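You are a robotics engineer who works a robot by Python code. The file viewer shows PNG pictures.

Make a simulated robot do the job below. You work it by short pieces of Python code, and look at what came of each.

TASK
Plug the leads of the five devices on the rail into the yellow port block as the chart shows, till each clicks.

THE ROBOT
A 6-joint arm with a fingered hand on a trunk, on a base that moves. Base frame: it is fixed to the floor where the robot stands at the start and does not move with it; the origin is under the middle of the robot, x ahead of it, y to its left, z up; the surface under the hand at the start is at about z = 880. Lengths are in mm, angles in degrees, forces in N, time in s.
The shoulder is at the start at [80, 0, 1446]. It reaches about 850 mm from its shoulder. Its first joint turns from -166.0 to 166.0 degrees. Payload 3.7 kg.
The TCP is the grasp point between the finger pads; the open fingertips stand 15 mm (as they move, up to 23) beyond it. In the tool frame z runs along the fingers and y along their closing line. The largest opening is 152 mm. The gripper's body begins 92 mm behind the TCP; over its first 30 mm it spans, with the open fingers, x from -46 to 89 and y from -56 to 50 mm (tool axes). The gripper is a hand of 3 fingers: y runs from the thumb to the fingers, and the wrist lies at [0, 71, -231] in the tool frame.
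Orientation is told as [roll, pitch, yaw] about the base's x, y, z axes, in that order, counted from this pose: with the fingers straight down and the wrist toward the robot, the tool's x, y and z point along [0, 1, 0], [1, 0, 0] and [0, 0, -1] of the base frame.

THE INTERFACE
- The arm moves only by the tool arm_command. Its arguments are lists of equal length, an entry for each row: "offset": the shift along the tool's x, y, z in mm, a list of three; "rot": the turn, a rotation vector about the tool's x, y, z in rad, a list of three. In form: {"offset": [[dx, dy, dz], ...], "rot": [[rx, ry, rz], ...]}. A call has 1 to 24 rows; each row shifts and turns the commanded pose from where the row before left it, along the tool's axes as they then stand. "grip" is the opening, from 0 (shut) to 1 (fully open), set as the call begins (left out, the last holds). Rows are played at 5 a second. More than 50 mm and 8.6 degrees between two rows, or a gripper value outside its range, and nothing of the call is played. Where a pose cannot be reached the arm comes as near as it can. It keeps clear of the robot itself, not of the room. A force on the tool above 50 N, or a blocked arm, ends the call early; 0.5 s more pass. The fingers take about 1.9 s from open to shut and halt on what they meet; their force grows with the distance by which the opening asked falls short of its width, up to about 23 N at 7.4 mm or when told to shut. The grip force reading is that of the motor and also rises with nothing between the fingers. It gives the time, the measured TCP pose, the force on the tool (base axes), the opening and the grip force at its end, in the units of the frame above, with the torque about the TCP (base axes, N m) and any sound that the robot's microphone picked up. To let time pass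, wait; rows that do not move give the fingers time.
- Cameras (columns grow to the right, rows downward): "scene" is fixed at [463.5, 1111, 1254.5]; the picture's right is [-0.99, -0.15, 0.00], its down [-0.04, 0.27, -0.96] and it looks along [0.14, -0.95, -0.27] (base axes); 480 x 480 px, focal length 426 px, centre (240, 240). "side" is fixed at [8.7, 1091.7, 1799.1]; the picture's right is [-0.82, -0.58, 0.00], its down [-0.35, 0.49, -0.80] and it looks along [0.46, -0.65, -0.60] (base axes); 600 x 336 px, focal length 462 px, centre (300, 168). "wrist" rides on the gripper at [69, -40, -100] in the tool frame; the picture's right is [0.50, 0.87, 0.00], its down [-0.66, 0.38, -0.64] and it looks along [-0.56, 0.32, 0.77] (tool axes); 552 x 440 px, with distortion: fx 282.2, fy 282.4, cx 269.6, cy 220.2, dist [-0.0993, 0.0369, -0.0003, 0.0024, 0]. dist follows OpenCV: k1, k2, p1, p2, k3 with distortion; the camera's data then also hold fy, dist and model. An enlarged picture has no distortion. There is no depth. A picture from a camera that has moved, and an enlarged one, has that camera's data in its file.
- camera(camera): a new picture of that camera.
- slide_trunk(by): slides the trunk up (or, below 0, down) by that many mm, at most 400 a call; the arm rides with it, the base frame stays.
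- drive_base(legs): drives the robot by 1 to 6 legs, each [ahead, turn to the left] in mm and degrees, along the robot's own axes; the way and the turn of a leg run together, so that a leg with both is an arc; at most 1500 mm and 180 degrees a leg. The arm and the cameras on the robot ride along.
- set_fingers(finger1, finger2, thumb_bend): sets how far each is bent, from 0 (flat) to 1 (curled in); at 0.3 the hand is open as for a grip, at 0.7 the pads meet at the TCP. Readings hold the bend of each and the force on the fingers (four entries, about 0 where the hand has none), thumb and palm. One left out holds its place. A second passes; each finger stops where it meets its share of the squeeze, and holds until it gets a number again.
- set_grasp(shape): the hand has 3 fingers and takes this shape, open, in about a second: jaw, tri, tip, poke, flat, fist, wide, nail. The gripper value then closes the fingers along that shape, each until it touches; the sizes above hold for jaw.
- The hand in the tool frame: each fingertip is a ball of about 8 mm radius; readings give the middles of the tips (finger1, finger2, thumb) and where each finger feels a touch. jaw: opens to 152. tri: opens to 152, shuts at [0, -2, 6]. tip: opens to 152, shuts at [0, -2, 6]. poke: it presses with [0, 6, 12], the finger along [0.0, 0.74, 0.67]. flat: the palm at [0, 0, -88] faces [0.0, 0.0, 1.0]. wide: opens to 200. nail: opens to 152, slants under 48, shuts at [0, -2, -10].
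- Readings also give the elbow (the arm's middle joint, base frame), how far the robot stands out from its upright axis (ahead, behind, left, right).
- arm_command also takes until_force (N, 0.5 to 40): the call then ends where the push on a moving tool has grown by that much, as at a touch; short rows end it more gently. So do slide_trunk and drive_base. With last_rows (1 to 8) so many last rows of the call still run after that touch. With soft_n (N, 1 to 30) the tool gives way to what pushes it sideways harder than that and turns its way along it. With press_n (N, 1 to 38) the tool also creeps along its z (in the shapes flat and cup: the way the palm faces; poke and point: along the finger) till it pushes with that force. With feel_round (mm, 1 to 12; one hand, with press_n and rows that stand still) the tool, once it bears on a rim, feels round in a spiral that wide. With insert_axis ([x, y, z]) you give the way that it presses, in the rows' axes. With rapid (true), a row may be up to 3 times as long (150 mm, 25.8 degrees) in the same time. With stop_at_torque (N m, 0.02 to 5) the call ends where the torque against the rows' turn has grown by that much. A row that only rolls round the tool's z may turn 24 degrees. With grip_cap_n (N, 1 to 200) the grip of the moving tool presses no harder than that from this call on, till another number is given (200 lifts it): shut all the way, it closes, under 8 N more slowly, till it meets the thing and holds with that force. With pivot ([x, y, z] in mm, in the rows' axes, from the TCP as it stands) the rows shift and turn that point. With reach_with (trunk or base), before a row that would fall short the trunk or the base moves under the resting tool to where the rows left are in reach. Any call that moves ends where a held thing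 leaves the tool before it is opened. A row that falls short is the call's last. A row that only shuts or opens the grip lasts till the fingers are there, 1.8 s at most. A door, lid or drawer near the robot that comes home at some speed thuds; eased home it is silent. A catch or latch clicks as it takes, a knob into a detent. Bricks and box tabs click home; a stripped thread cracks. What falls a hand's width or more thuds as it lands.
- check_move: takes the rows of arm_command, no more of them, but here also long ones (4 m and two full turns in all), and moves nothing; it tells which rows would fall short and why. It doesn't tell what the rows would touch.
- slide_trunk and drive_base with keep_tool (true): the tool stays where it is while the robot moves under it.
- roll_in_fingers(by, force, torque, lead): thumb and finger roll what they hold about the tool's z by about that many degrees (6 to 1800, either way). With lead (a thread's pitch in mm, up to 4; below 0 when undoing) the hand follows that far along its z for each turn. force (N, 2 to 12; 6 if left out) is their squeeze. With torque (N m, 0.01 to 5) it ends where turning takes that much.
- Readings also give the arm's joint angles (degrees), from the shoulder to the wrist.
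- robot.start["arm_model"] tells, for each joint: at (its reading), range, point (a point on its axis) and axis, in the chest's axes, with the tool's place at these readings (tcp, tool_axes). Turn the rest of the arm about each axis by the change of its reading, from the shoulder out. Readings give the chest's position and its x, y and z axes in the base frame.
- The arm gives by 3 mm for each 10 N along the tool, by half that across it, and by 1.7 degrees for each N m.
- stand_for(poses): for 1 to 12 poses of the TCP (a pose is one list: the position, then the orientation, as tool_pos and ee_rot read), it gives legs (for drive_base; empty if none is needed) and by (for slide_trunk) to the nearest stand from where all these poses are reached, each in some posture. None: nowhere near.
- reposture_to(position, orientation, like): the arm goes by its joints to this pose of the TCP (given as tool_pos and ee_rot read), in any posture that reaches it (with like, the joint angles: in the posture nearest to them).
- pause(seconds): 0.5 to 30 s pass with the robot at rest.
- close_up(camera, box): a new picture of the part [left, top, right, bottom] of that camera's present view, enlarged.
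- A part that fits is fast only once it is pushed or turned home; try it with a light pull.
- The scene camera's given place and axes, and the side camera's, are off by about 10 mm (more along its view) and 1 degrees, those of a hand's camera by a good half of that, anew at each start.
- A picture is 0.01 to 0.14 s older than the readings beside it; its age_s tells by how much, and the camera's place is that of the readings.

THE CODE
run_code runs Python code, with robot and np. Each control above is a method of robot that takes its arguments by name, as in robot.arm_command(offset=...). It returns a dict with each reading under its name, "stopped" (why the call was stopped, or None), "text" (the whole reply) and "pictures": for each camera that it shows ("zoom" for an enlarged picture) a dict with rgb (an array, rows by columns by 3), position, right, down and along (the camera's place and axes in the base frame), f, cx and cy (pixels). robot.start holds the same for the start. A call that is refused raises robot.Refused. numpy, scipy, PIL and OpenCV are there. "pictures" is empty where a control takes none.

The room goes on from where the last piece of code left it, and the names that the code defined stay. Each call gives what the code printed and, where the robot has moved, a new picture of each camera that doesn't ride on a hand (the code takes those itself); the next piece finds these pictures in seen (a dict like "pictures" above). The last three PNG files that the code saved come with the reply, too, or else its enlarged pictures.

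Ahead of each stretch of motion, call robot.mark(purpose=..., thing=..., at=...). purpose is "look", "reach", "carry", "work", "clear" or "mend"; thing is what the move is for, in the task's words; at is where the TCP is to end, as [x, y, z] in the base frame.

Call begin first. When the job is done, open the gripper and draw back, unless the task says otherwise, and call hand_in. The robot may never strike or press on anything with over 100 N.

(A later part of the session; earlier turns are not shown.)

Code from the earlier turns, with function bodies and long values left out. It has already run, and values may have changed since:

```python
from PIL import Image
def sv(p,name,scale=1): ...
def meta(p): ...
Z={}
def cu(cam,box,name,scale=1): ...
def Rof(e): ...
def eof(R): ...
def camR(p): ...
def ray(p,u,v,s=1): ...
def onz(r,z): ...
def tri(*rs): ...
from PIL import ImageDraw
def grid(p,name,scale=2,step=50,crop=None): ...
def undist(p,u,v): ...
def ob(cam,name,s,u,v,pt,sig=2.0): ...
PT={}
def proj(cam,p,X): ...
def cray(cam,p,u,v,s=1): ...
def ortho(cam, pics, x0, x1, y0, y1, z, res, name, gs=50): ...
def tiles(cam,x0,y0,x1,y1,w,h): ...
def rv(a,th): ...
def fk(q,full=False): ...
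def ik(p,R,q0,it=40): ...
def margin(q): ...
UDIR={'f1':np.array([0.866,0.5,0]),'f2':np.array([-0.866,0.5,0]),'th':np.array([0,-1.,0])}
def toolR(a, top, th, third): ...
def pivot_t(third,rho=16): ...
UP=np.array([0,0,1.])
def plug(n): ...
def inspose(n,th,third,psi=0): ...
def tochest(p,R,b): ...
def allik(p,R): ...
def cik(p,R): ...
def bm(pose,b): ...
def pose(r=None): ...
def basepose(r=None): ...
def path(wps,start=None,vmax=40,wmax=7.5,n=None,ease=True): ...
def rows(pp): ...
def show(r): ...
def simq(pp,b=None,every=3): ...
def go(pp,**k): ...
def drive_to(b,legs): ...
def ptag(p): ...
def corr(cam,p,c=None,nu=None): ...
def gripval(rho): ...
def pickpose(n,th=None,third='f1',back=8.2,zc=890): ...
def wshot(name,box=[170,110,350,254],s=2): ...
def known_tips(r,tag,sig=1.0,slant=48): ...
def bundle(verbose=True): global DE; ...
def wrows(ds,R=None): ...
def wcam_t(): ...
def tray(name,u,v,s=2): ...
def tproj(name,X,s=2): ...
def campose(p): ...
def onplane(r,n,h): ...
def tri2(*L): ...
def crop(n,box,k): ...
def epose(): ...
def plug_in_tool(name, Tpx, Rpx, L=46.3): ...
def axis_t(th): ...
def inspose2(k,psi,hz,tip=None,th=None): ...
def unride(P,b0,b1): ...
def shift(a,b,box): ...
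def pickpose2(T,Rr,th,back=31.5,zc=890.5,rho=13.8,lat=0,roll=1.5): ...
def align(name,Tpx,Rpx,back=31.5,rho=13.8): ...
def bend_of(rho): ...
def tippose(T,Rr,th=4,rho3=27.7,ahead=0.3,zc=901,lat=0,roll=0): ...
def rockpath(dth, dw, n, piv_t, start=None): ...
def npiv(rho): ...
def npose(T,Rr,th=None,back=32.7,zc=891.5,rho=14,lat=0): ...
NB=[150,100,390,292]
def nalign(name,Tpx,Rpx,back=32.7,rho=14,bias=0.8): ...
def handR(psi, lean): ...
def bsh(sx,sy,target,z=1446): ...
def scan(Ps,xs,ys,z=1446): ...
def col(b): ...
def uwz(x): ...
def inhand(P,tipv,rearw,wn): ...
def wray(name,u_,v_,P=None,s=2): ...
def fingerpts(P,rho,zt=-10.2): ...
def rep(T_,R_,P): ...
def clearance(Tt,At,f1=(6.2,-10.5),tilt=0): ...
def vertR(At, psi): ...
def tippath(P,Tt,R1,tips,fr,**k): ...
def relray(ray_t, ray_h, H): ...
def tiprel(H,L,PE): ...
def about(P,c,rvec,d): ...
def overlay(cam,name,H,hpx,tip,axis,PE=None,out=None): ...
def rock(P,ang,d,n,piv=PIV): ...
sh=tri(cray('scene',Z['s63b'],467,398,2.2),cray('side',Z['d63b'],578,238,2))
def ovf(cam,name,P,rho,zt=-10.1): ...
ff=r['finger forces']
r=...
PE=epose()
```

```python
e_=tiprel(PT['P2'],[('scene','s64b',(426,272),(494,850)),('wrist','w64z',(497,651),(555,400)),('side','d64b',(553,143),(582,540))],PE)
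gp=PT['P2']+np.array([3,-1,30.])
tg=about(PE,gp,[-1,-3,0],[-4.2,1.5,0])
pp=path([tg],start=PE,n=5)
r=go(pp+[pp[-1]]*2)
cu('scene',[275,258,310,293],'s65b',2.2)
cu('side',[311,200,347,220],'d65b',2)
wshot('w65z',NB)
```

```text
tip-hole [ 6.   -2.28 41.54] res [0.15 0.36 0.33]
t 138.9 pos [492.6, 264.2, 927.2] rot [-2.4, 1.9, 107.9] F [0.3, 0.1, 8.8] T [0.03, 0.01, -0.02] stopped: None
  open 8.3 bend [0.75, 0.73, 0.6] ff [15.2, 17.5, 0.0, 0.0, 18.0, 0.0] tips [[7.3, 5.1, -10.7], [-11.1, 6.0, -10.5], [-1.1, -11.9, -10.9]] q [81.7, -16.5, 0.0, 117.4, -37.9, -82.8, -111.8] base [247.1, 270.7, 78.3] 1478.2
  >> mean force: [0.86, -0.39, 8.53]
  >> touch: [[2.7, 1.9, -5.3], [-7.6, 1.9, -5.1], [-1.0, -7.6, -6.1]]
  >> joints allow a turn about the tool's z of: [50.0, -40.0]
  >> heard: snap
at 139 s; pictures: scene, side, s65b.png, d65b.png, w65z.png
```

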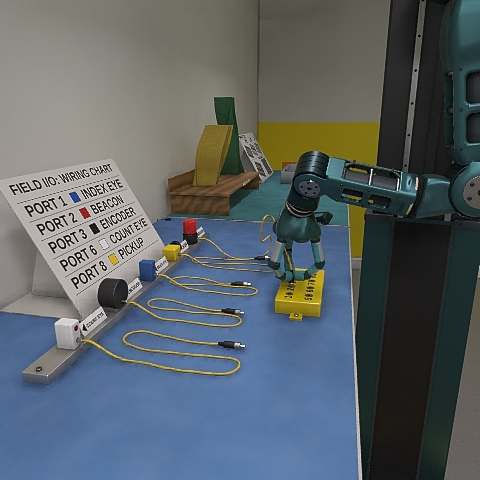

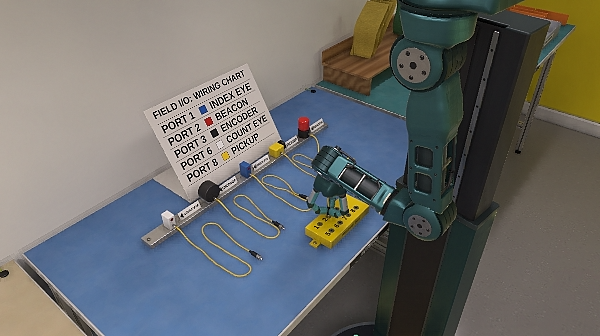

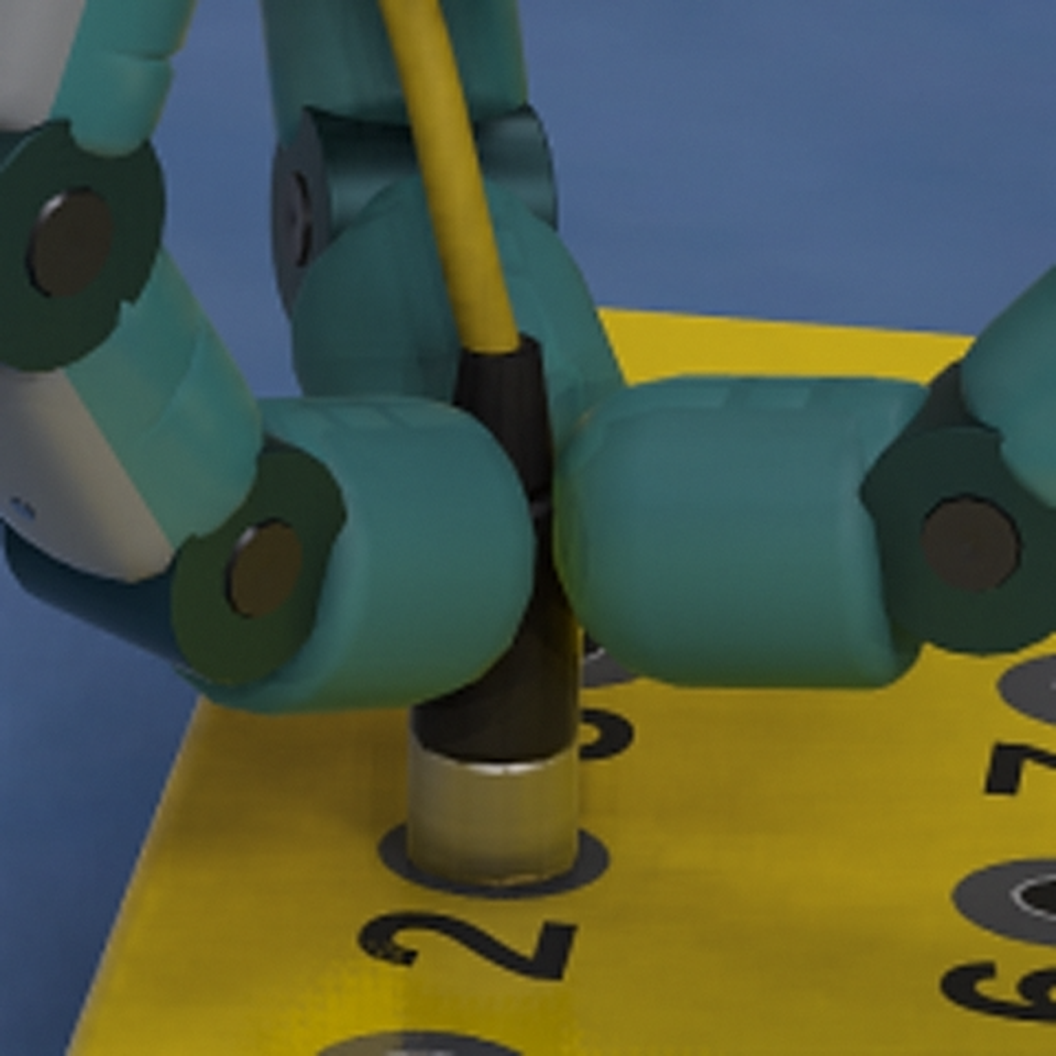

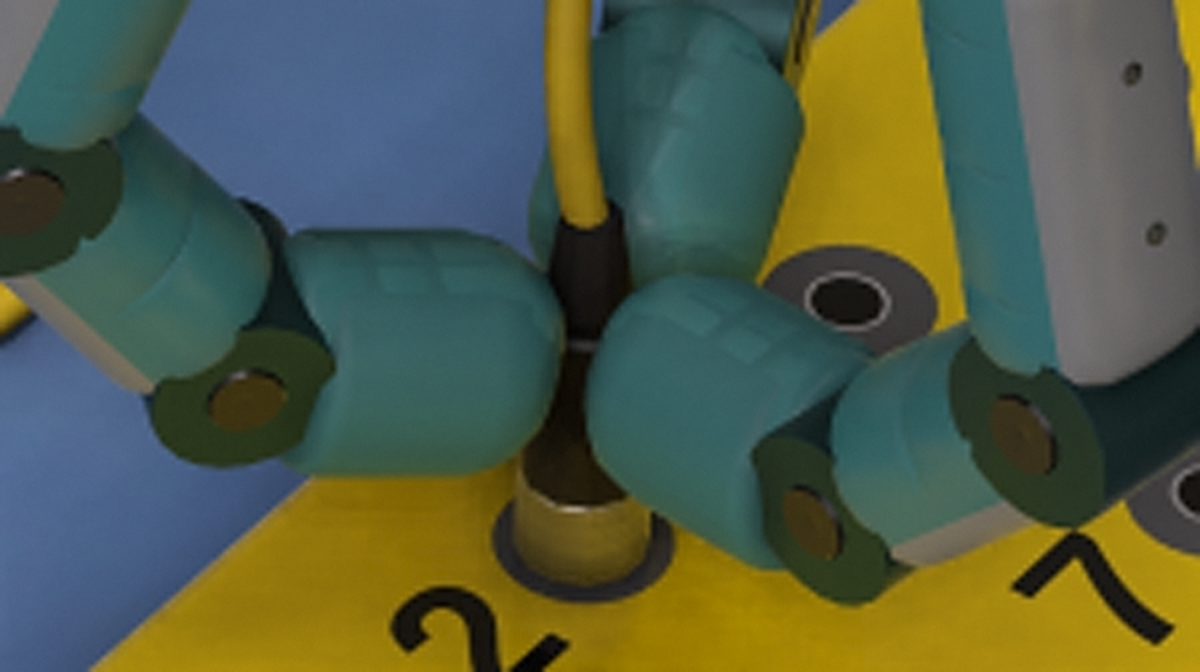

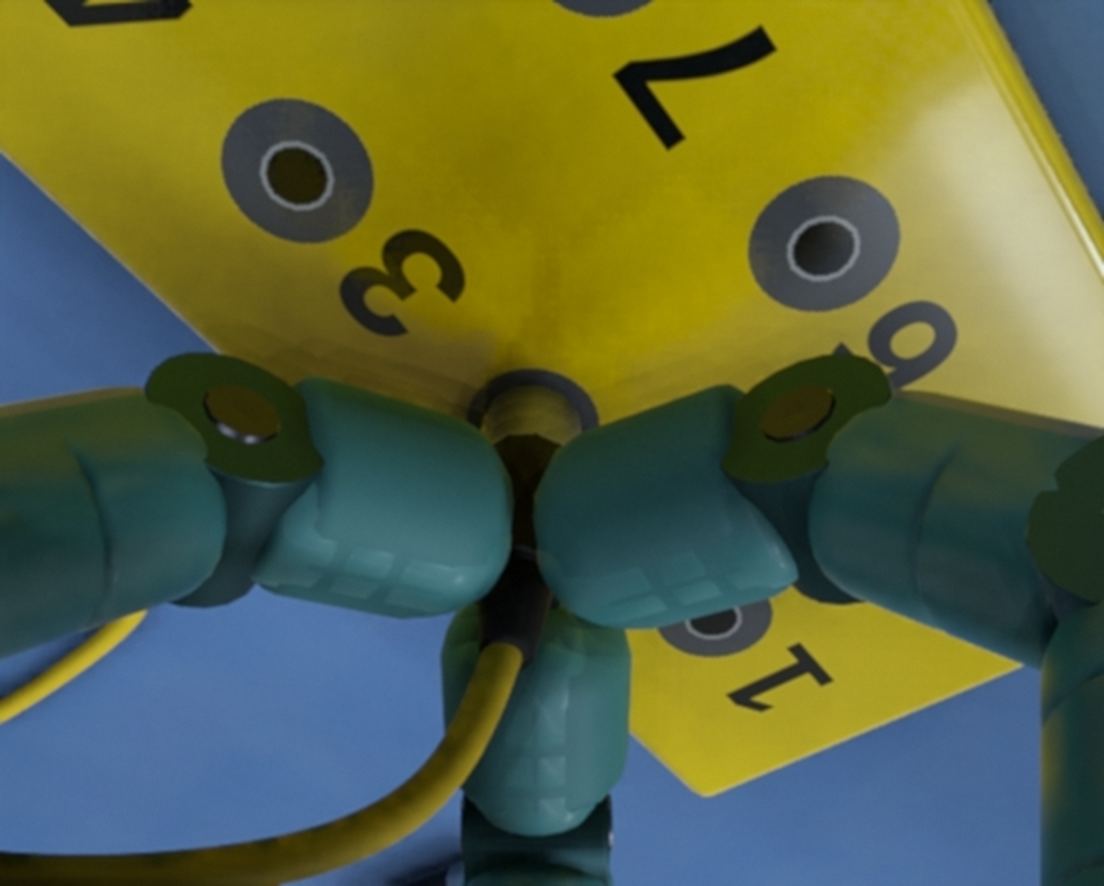

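```python
robot.mark(purpose='work',thing="beacon's plug",at=[493,264,929])
r=show(robot.arm_command(**wrows([[0,0,2.5],[0,0,1.7],[0,0,1.0],[0,0,0],[0,0,0]])))
cu('scene',[275,258,310,293],'s66b',2.2)
cu('scene',[170,190,340,360],'s66',2.2)
cu('side',[240,120,400,210],'d66',2)
```

```text
t 140.3 pos [493.4, 265.1, 929.2] rot [-2.1, 1.5, 107.9] F [2.9, -2.7, 1.2] T [0.04, 0.02, -0.07] stopped: None
  open 6.7 bend [0.75, 0.73, 0.6] ff [13.2, 16.0, 0.1, 0.0, 17.9, 0.0] tips [[8.3, 5.0, -9.4], [-11.1, 5.6, -9.9], [-0.9, -12.3, -9.9]] q [81.6, -16.5, 0.0, 117.7, -37.8, -83.4, -112.1] base [247.1, 270.7, 78.3] 1478.5
  >> mean force: [1.43, -1.71, 0.53]
  >> touch: [[2.5, 1.0, -3.9], [-6.8, 2.2, -5.3], [-0.9, -7.5, -4.9]]
  >> joints allow a turn about the tool's z of: [40.0, -40.0]
at 140 s; pictures: scene, side, s66b.png, s66.png, d66.png
```

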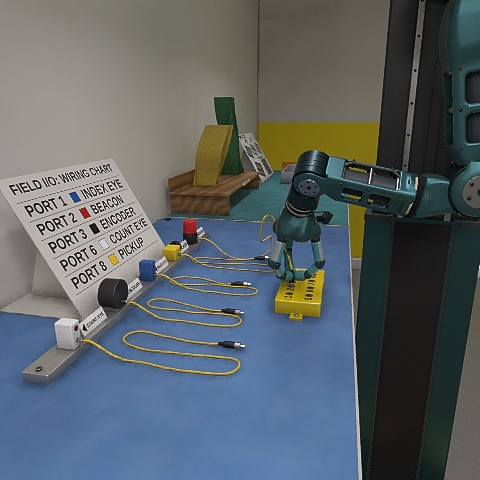

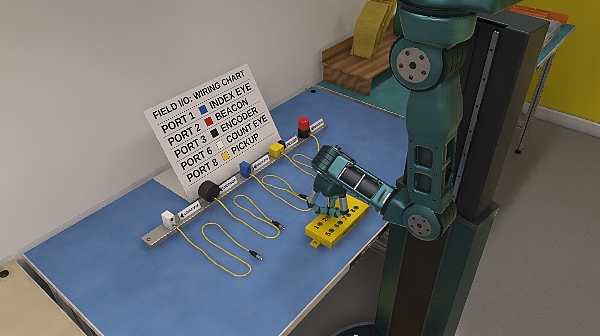

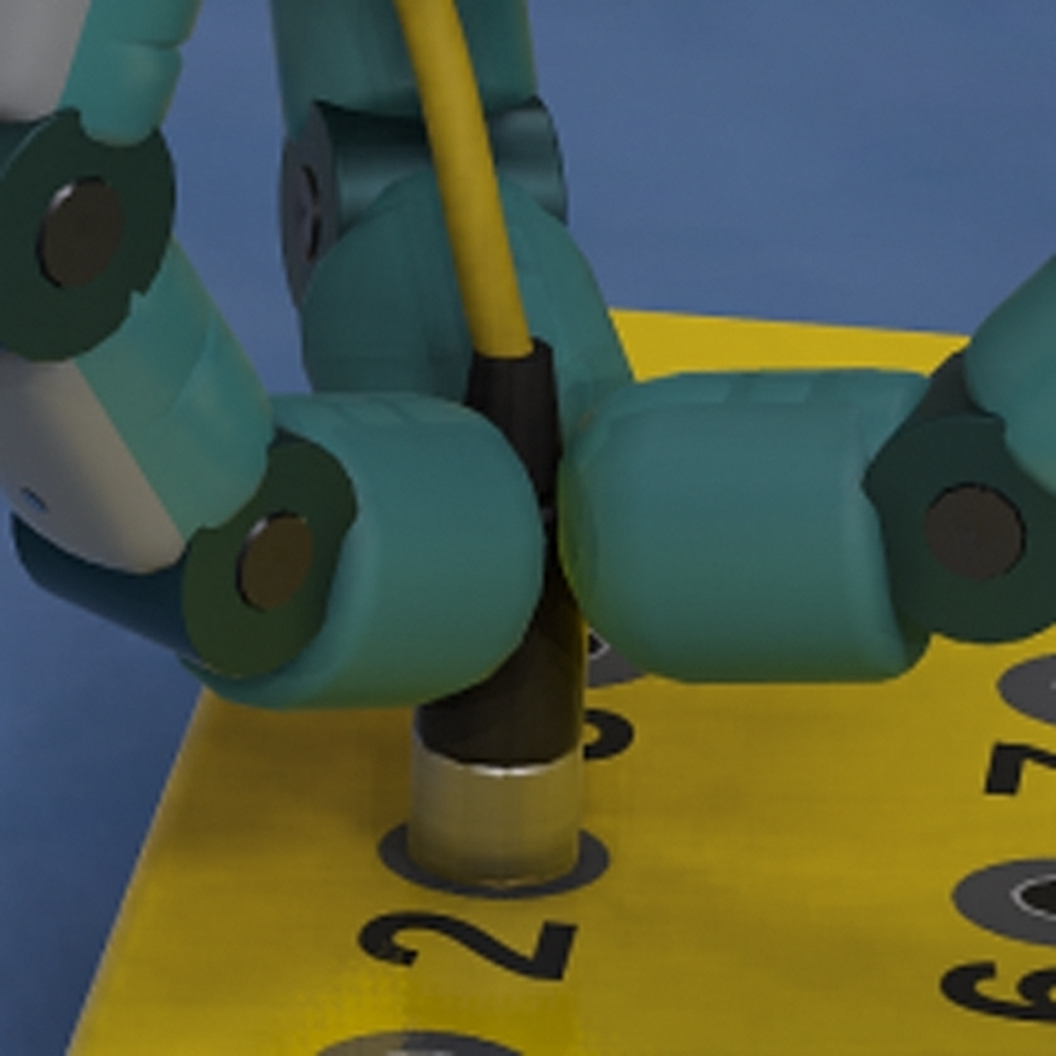

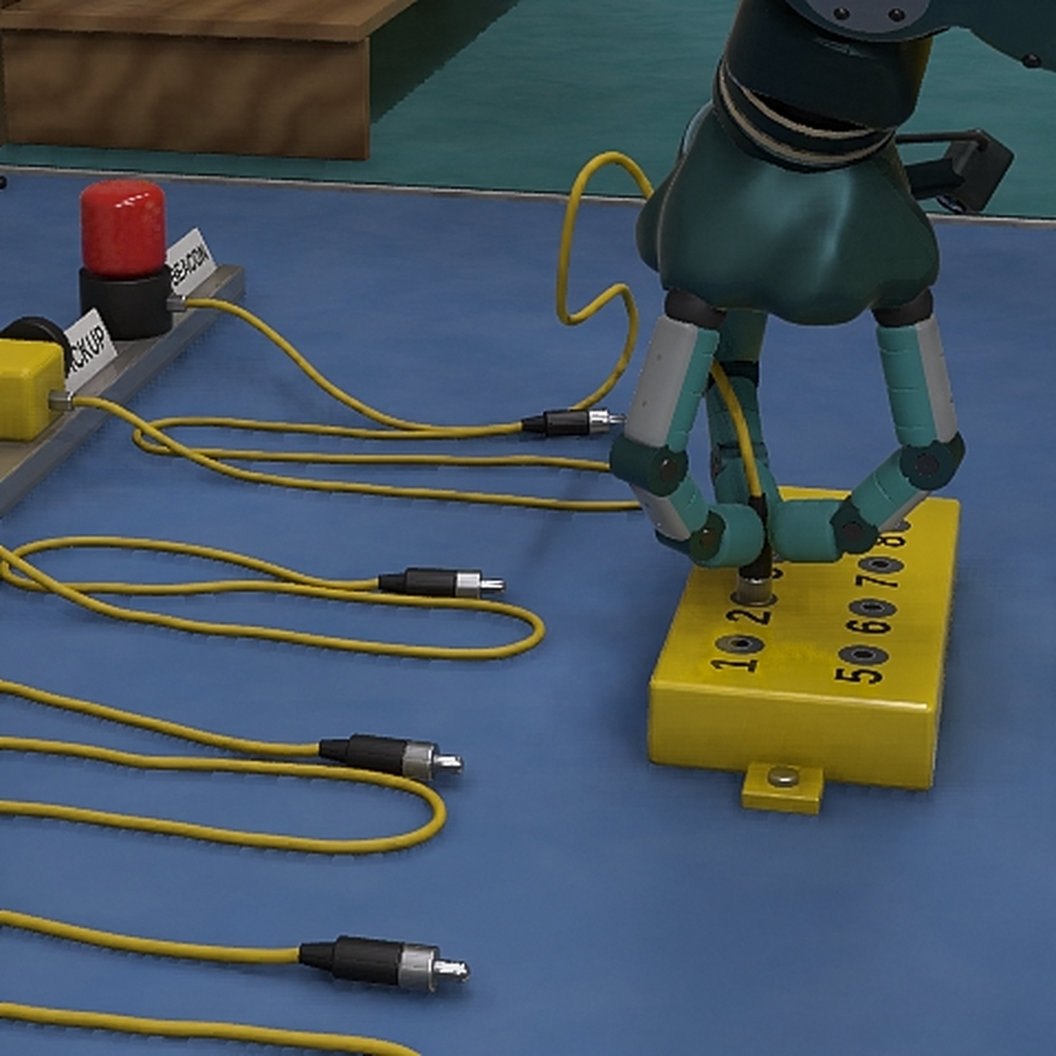

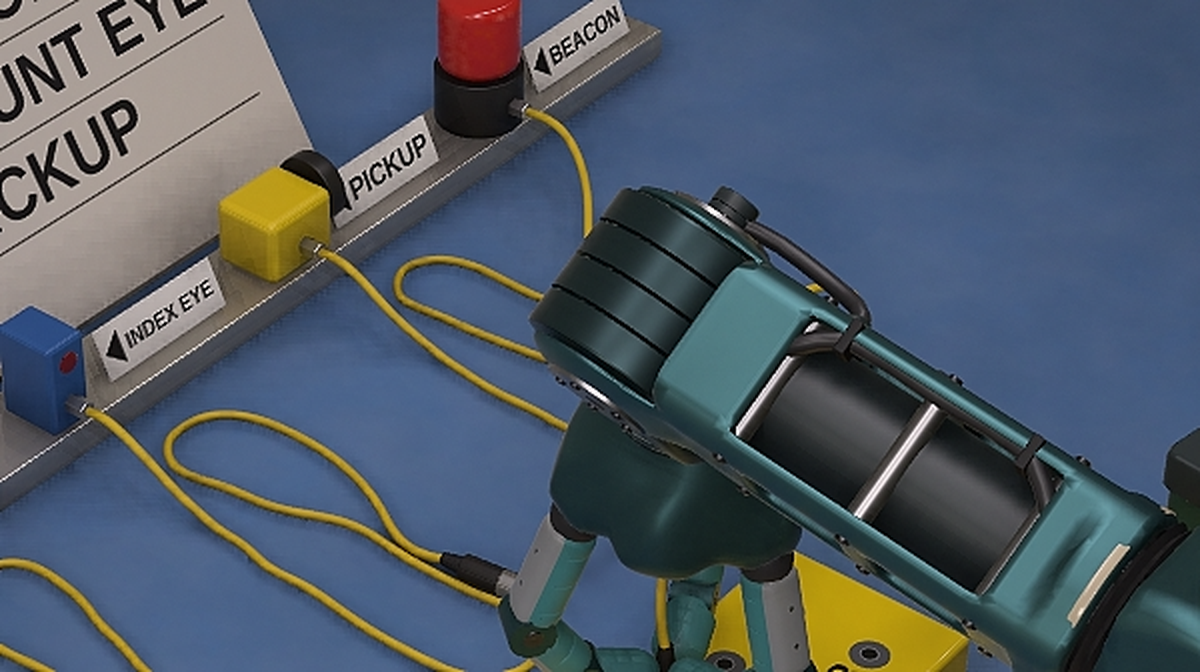

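```python
r=show(robot.arm_command(**wrows([[0.3,-0.3,1.6],[0,0,1.0],[0,0,0],[0,0,0]])))
cu('scene',[275,258,310,293],'s67b',2.2)
pw=robot.camera(camera='wrist')['pictures']['wrist']; sv(pw,'w67.png',2); Z['w67']=pw
```

```text
t 142.0 pos [493.5, 264.5, 929.9] rot [-1.9, 1.4, 108.0] F [0.8, 0.2, -1.2] T [-0.02, 0.01, 0.01] stopped: None
  open 5.3 bend [0.74, 0.73, 0.6] ff [9.0, 10.3, 0.0, 0.0, 10.1, 0.0] tips [[8.3, 5.0, -9.4], [-11.7, 5.4, -9.2], [0.3, -12.0, -9.1]] q [81.8, -16.4, 0.0, 118.1, -37.7, -83.7, -112.6] base [247.1, 270.7, 78.3] 1478.5
  >> mean force: [0.2, -0.14, -0.25]
  >> touch: [[3.1, 2.1, -2.3], [-7.1, 1.4, -4.1], [-1.0, -7.6, -3.9]]
  >> joints allow a turn about the tool's z of: [40.0, -40.0]
at 142 s; pictures: scene, side, s67b.png, w67.png
```

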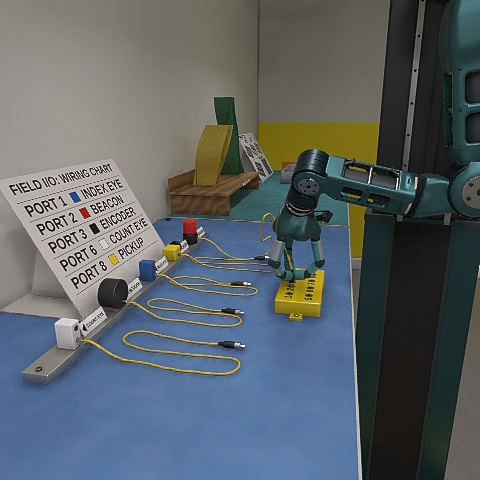

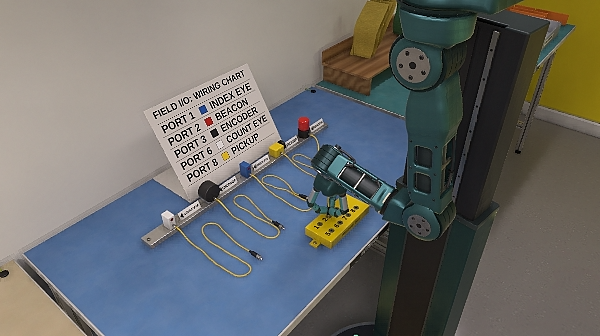

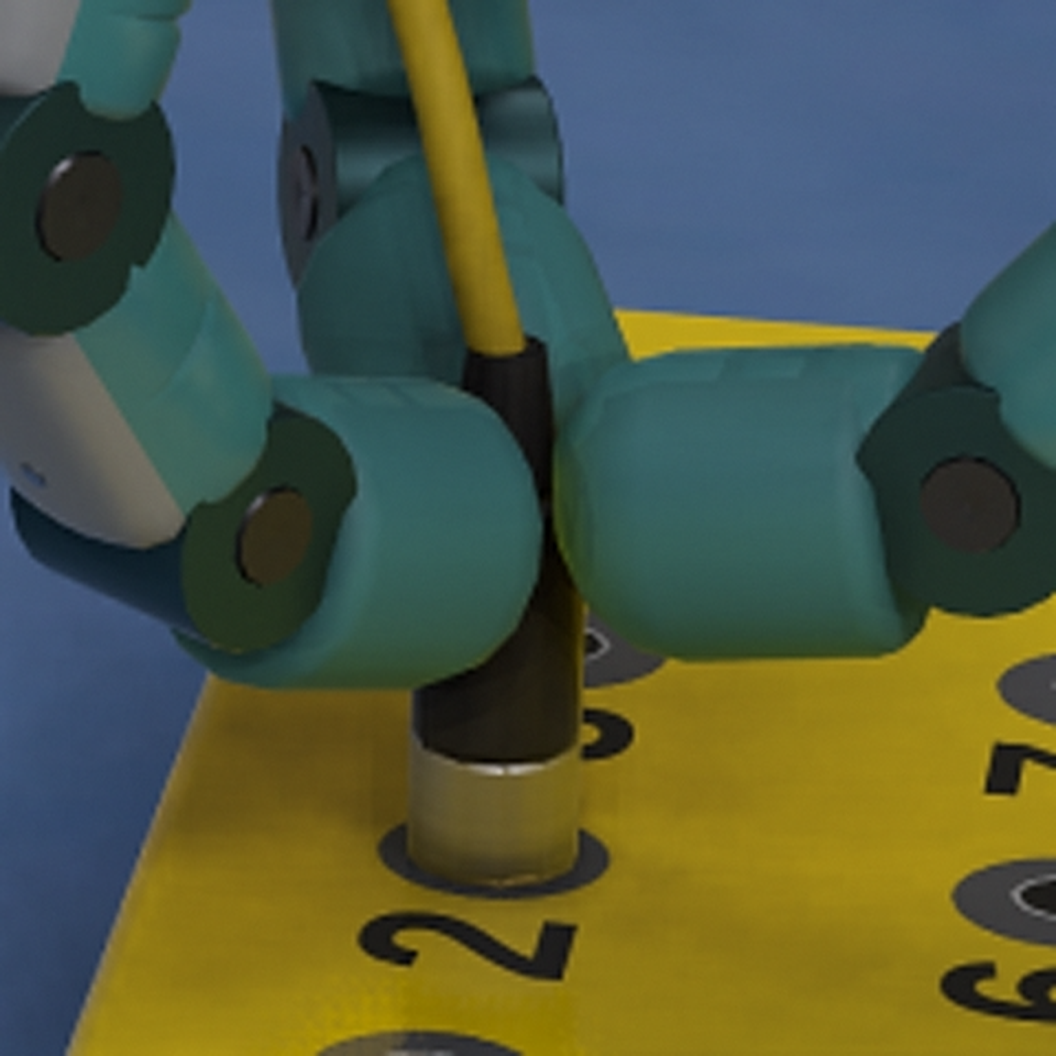

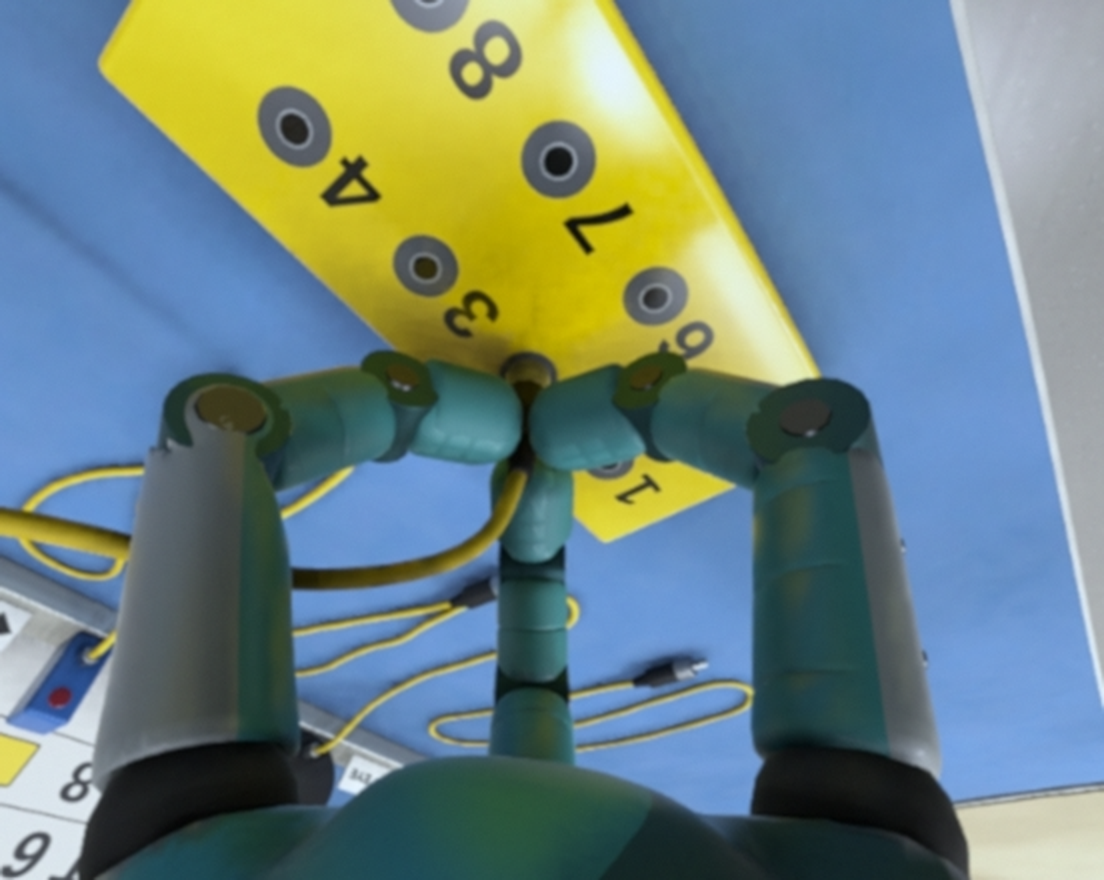

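```python
r=show(robot.arm_command(**wrows([[0,0,2],[0,0,2],[0,0,0],[0,0,0]])))
cu('scene',[275,258,310,293],'s68b',2.2)
```

```text
t 143.0 pos [493.5, 265.2, 934.2] rot [-2.0, 1.5, 107.8] F [-0.3, 0.0, 0.4] T [0.01, -0.01, -0.03] stopped: None
  open 3.1 bend [0.74, 0.73, 0.61] ff [9.7, 11.5, 0.0, 0.1, 10.5, 0.1] tips [[7.9, 4.6, -9.6], [-11.7, 5.4, -9.2], [0.3, -12.0, -9.1]] q [81.7, -16.3, 0.0, 118.9, -37.6, -84.5, -113.1] base [247.1, 270.7, 78.3] 1478.5
  >> mean force: [0.24, -0.04, -0.93]
  >> touch: [[3.1, 2.2, -1.5], [-6.9, 2.2, -1.1], [-2.0, -6.7, -1.0]]
  >> joints allow a turn about the tool's z of: [40.0, -40.0]
at 143 s; pictures: scene, side, s68b.png
```

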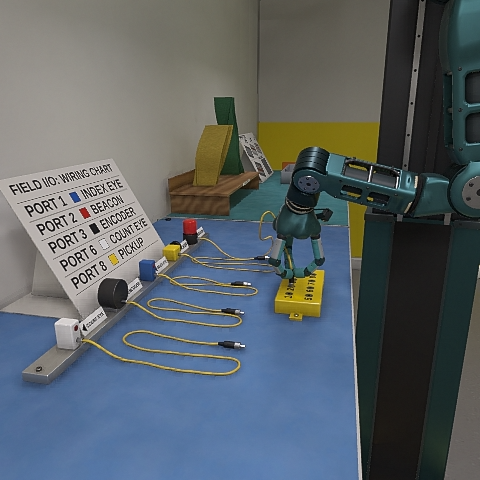

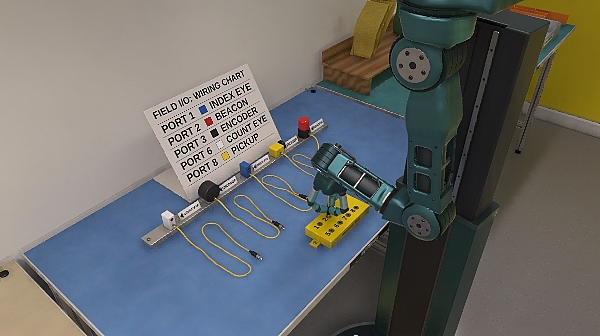

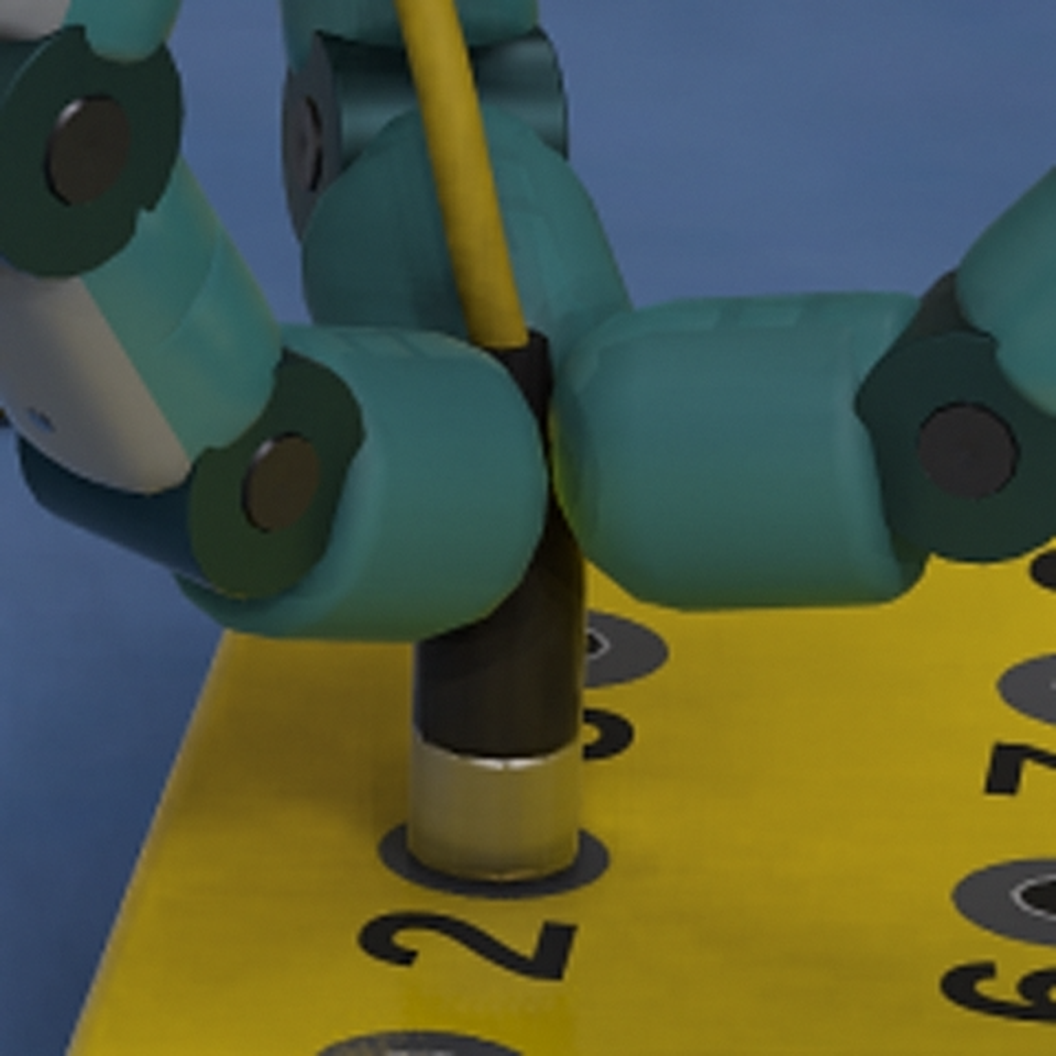

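```python
r=show(robot.arm_command(**wrows([[0,0,-2],[0,0,-1.5],[0,0,0]])))
cu('scene',[275,258,310,293],'s69b',2.2)
cu('scene',[230,190,330,290],'s69',2.2)
cu('side',[260,160,340,205],'d69',2)
```

```text
t 144.1 pos [493.6, 264.7, 934.2] rot [-2.1, 1.6, 107.9] F [0.4, 0.3, 4.0] T [-0.01, -0.03, 0.01] stopped: None
  open 2.4 bend [0.74, 0.73, 0.61] ff [14.6, 15.8, 0.1, 0.0, 16.0, 0.0] tips [[8.4, 3.7, -9.1], [-10.8, 6.3, -8.3], [0.3, -12.0, -9.1]] q [81.8, -16.4, 0.0, 118.8, -37.7, -84.2, -113.0] base [247.1, 270.7, 78.3] 1479.2
  >> touch: [[3.5, 1.5, -2.0], [-6.9, 1.3, -0.7], [-1.8, -6.7, -0.9]]
  >> joints allow a turn about the tool's z of: [40.0, -40.0]
at 144 s; pictures: scene, side, s69b.png, s69.png, d69.png
```

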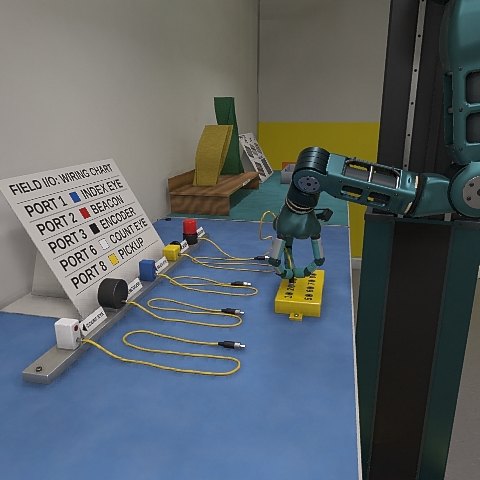

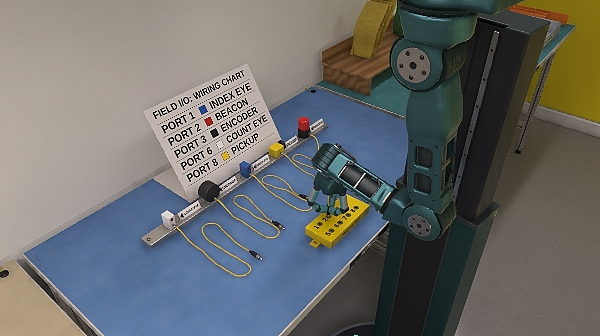

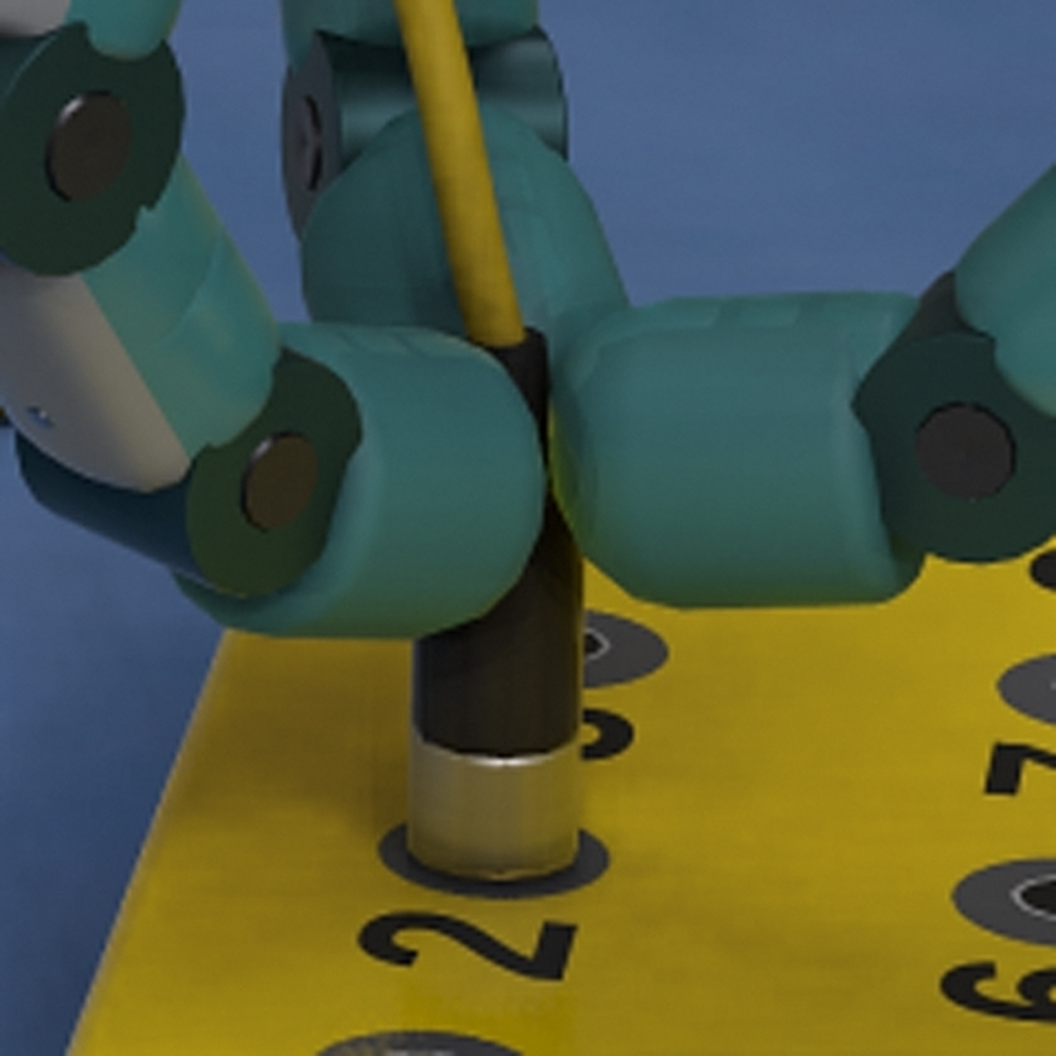

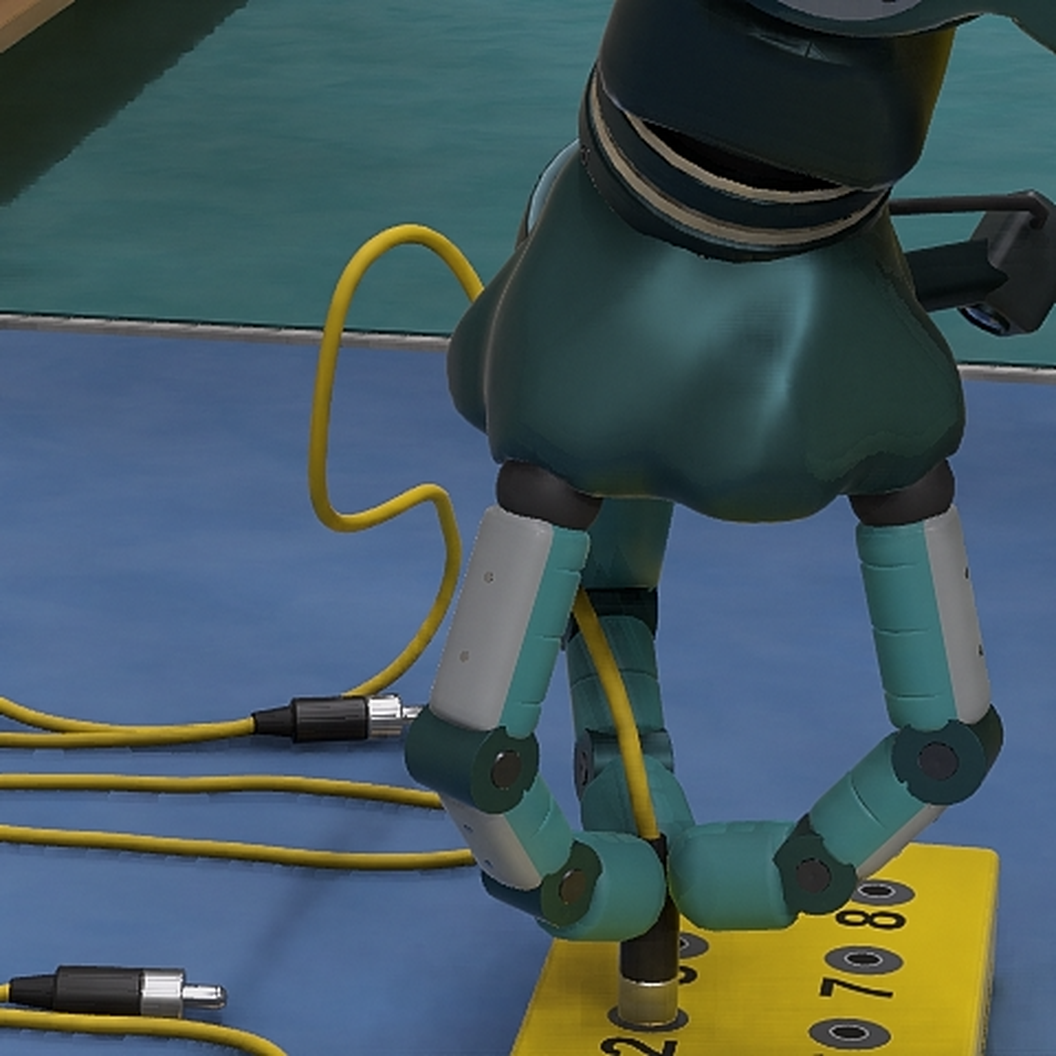

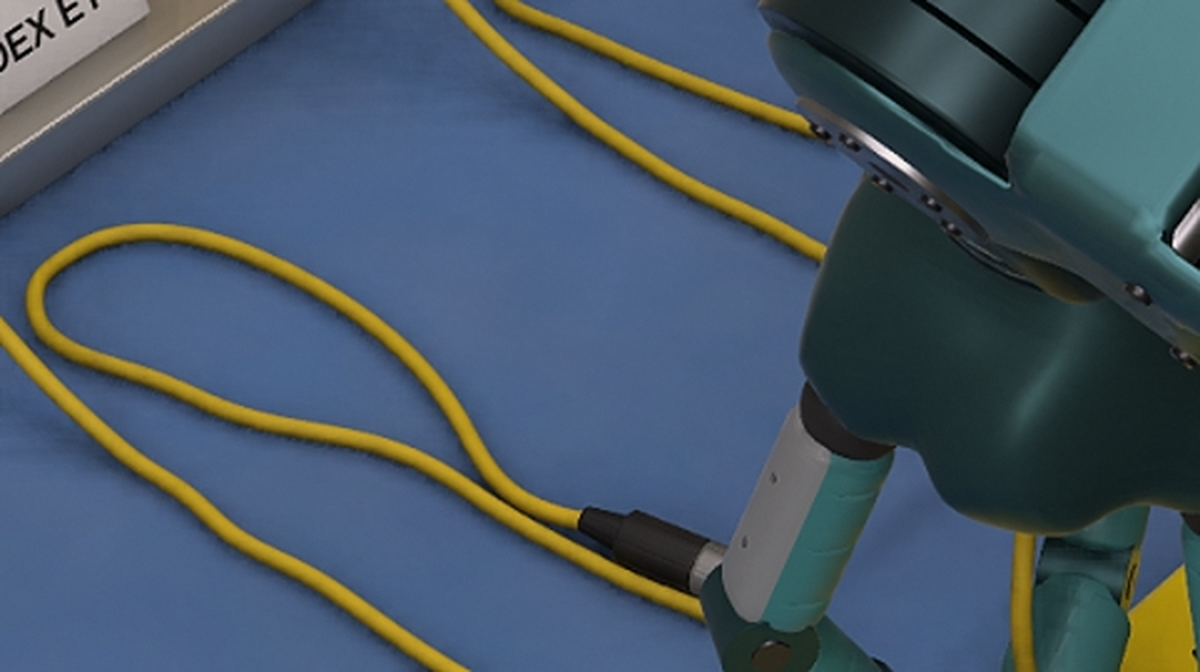

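```python
r=show(robot.arm_command(**wrows([[0,0,-3],[0,0,-3],[0,0,-2.5],[0,0,-2],[0,0,0],[0,0,0]]),until_force=16))
cu('scene',[275,258,310,293],'s70b',2.2)
```

```text
t 145.5 pos [494.0, 264.9, 934.0] rot [-2.5, 1.9, 107.9] F [-1.3, 1.4, 1.6] T [-0.01, -0.03, -0.01] stopped: stopped in row 5: the force on the tool changed by as much as was asked; the commanded pose now lies on the row's line, as far along as the tool got
  open 2.4 bend [0.75, 0.73, 0.61] ff [17.1, 17.9, 0.0, 0.0, 16.4, 0.1] tips [[8.5, 3.6, -9.8], [-10.8, 6.3, -8.3], [0.3, -12.0, -9.1]] q [81.8, -16.6, 0.0, 118.8, -37.8, -83.6, -112.7] base [247.1, 270.7, 78.3] 1478.9
  >> touch: [[3.2, 1.8, -2.0], [-7.0, 2.3, -1.0], [-0.7, -6.3, -1.3]]
  >> joints allow a turn about the tool's z of: [40.0, -40.0]
  >> stopped in row 5: the force on the tool changed by as much as was asked; the commanded pose now lies on the row's line, as far along as the tool got
at 145 s; pictures: scene, side, s70b.png
```

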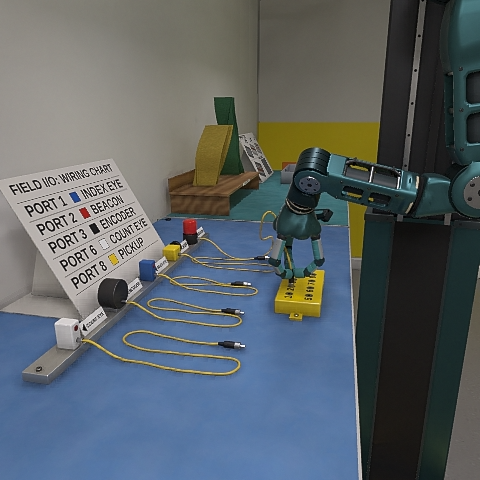

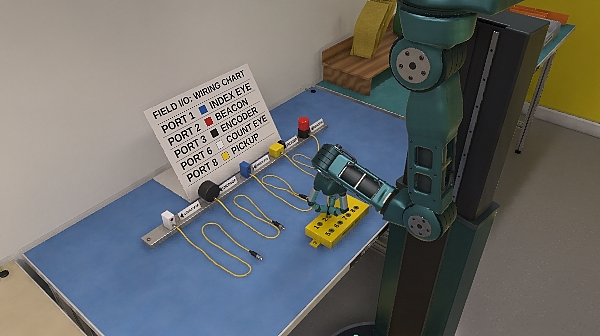

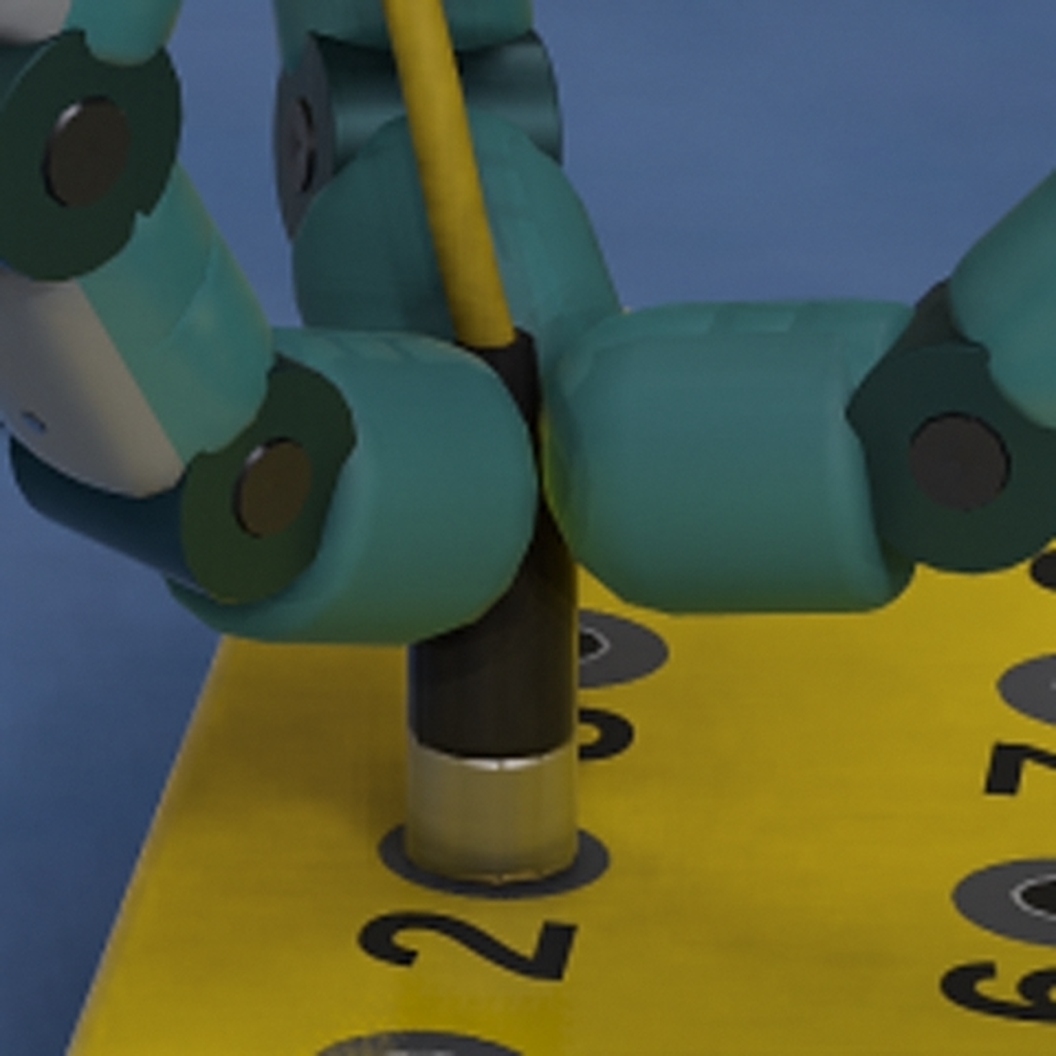

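```python
PE=epose()
robot.mark(purpose='clear',thing="beacon's plug",at=[490,335,985])
Rn=handR(-2,-8)
pp=[PE,PE]+path([(PE[0]+np.array([-16,4,14.]),PE[1]),(np.array([466,285,975.]),PE[1]),(np.array([490,335,985.]),Rn)],start=PE,vmax=18,wmax=6)[1:]
mg=simq(pp); print(len(pp),mg); assert mg>3
r=go(pp,grip=gripval(21)); PC=pp[-1]
cu('scene',[200,180,330,310],'s71',2.2)
cu('side',[260,120,420,210],'d71',2)
pw=robot.camera(camera='wrist')['pictures']['wrist']; sv(pw,'w71.png',2); Z['w71']=pw
```

```text
0 [494.09 264.28 934.94] 28 [  82  -17  119  -38  -83 -112]
    3 [480.07 267.36 946.44] 24 [  81  -19  123  -38  -85 -113]
    6 [466.44 290.51 977.42] 16 [  74  -20  131  -40  -95 -112]
    9 [484.81 328.36 984.86] 10 [  67  -11  126  -39 -105 -121]
    10 [490. 335. 985.] 8 [  66   -9  125  -38 -107 -123]
11 8.437084936338437
t 149.2 pos [490.2, 334.7, 981.7] rot [7.1, -3.8, 117.6] F [-0.3, -1.1, 0.1] T [-0.03, 0.0, 0.01] stopped: None
  open 26.4 bend [0.69, 0.7, 0.55] ff [0.0, 0.1, 0.1, 0.0, 0.0, 0.1] tips [[18.5, 10.2, -10.5], [-17.7, 10.1, -10.0], [0.8, -21.9, -8.3]] q [66.0, -9.0, 0.0, 124.1, -38.3, -106.4, -122.2] base [247.1, 270.7, 78.3] 1479.1
  >> joints allow a turn about the tool's z of: [10.0, -50.0]
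at 149 s; pictures: scene, side, s71.png, d71.png, w71.png
```

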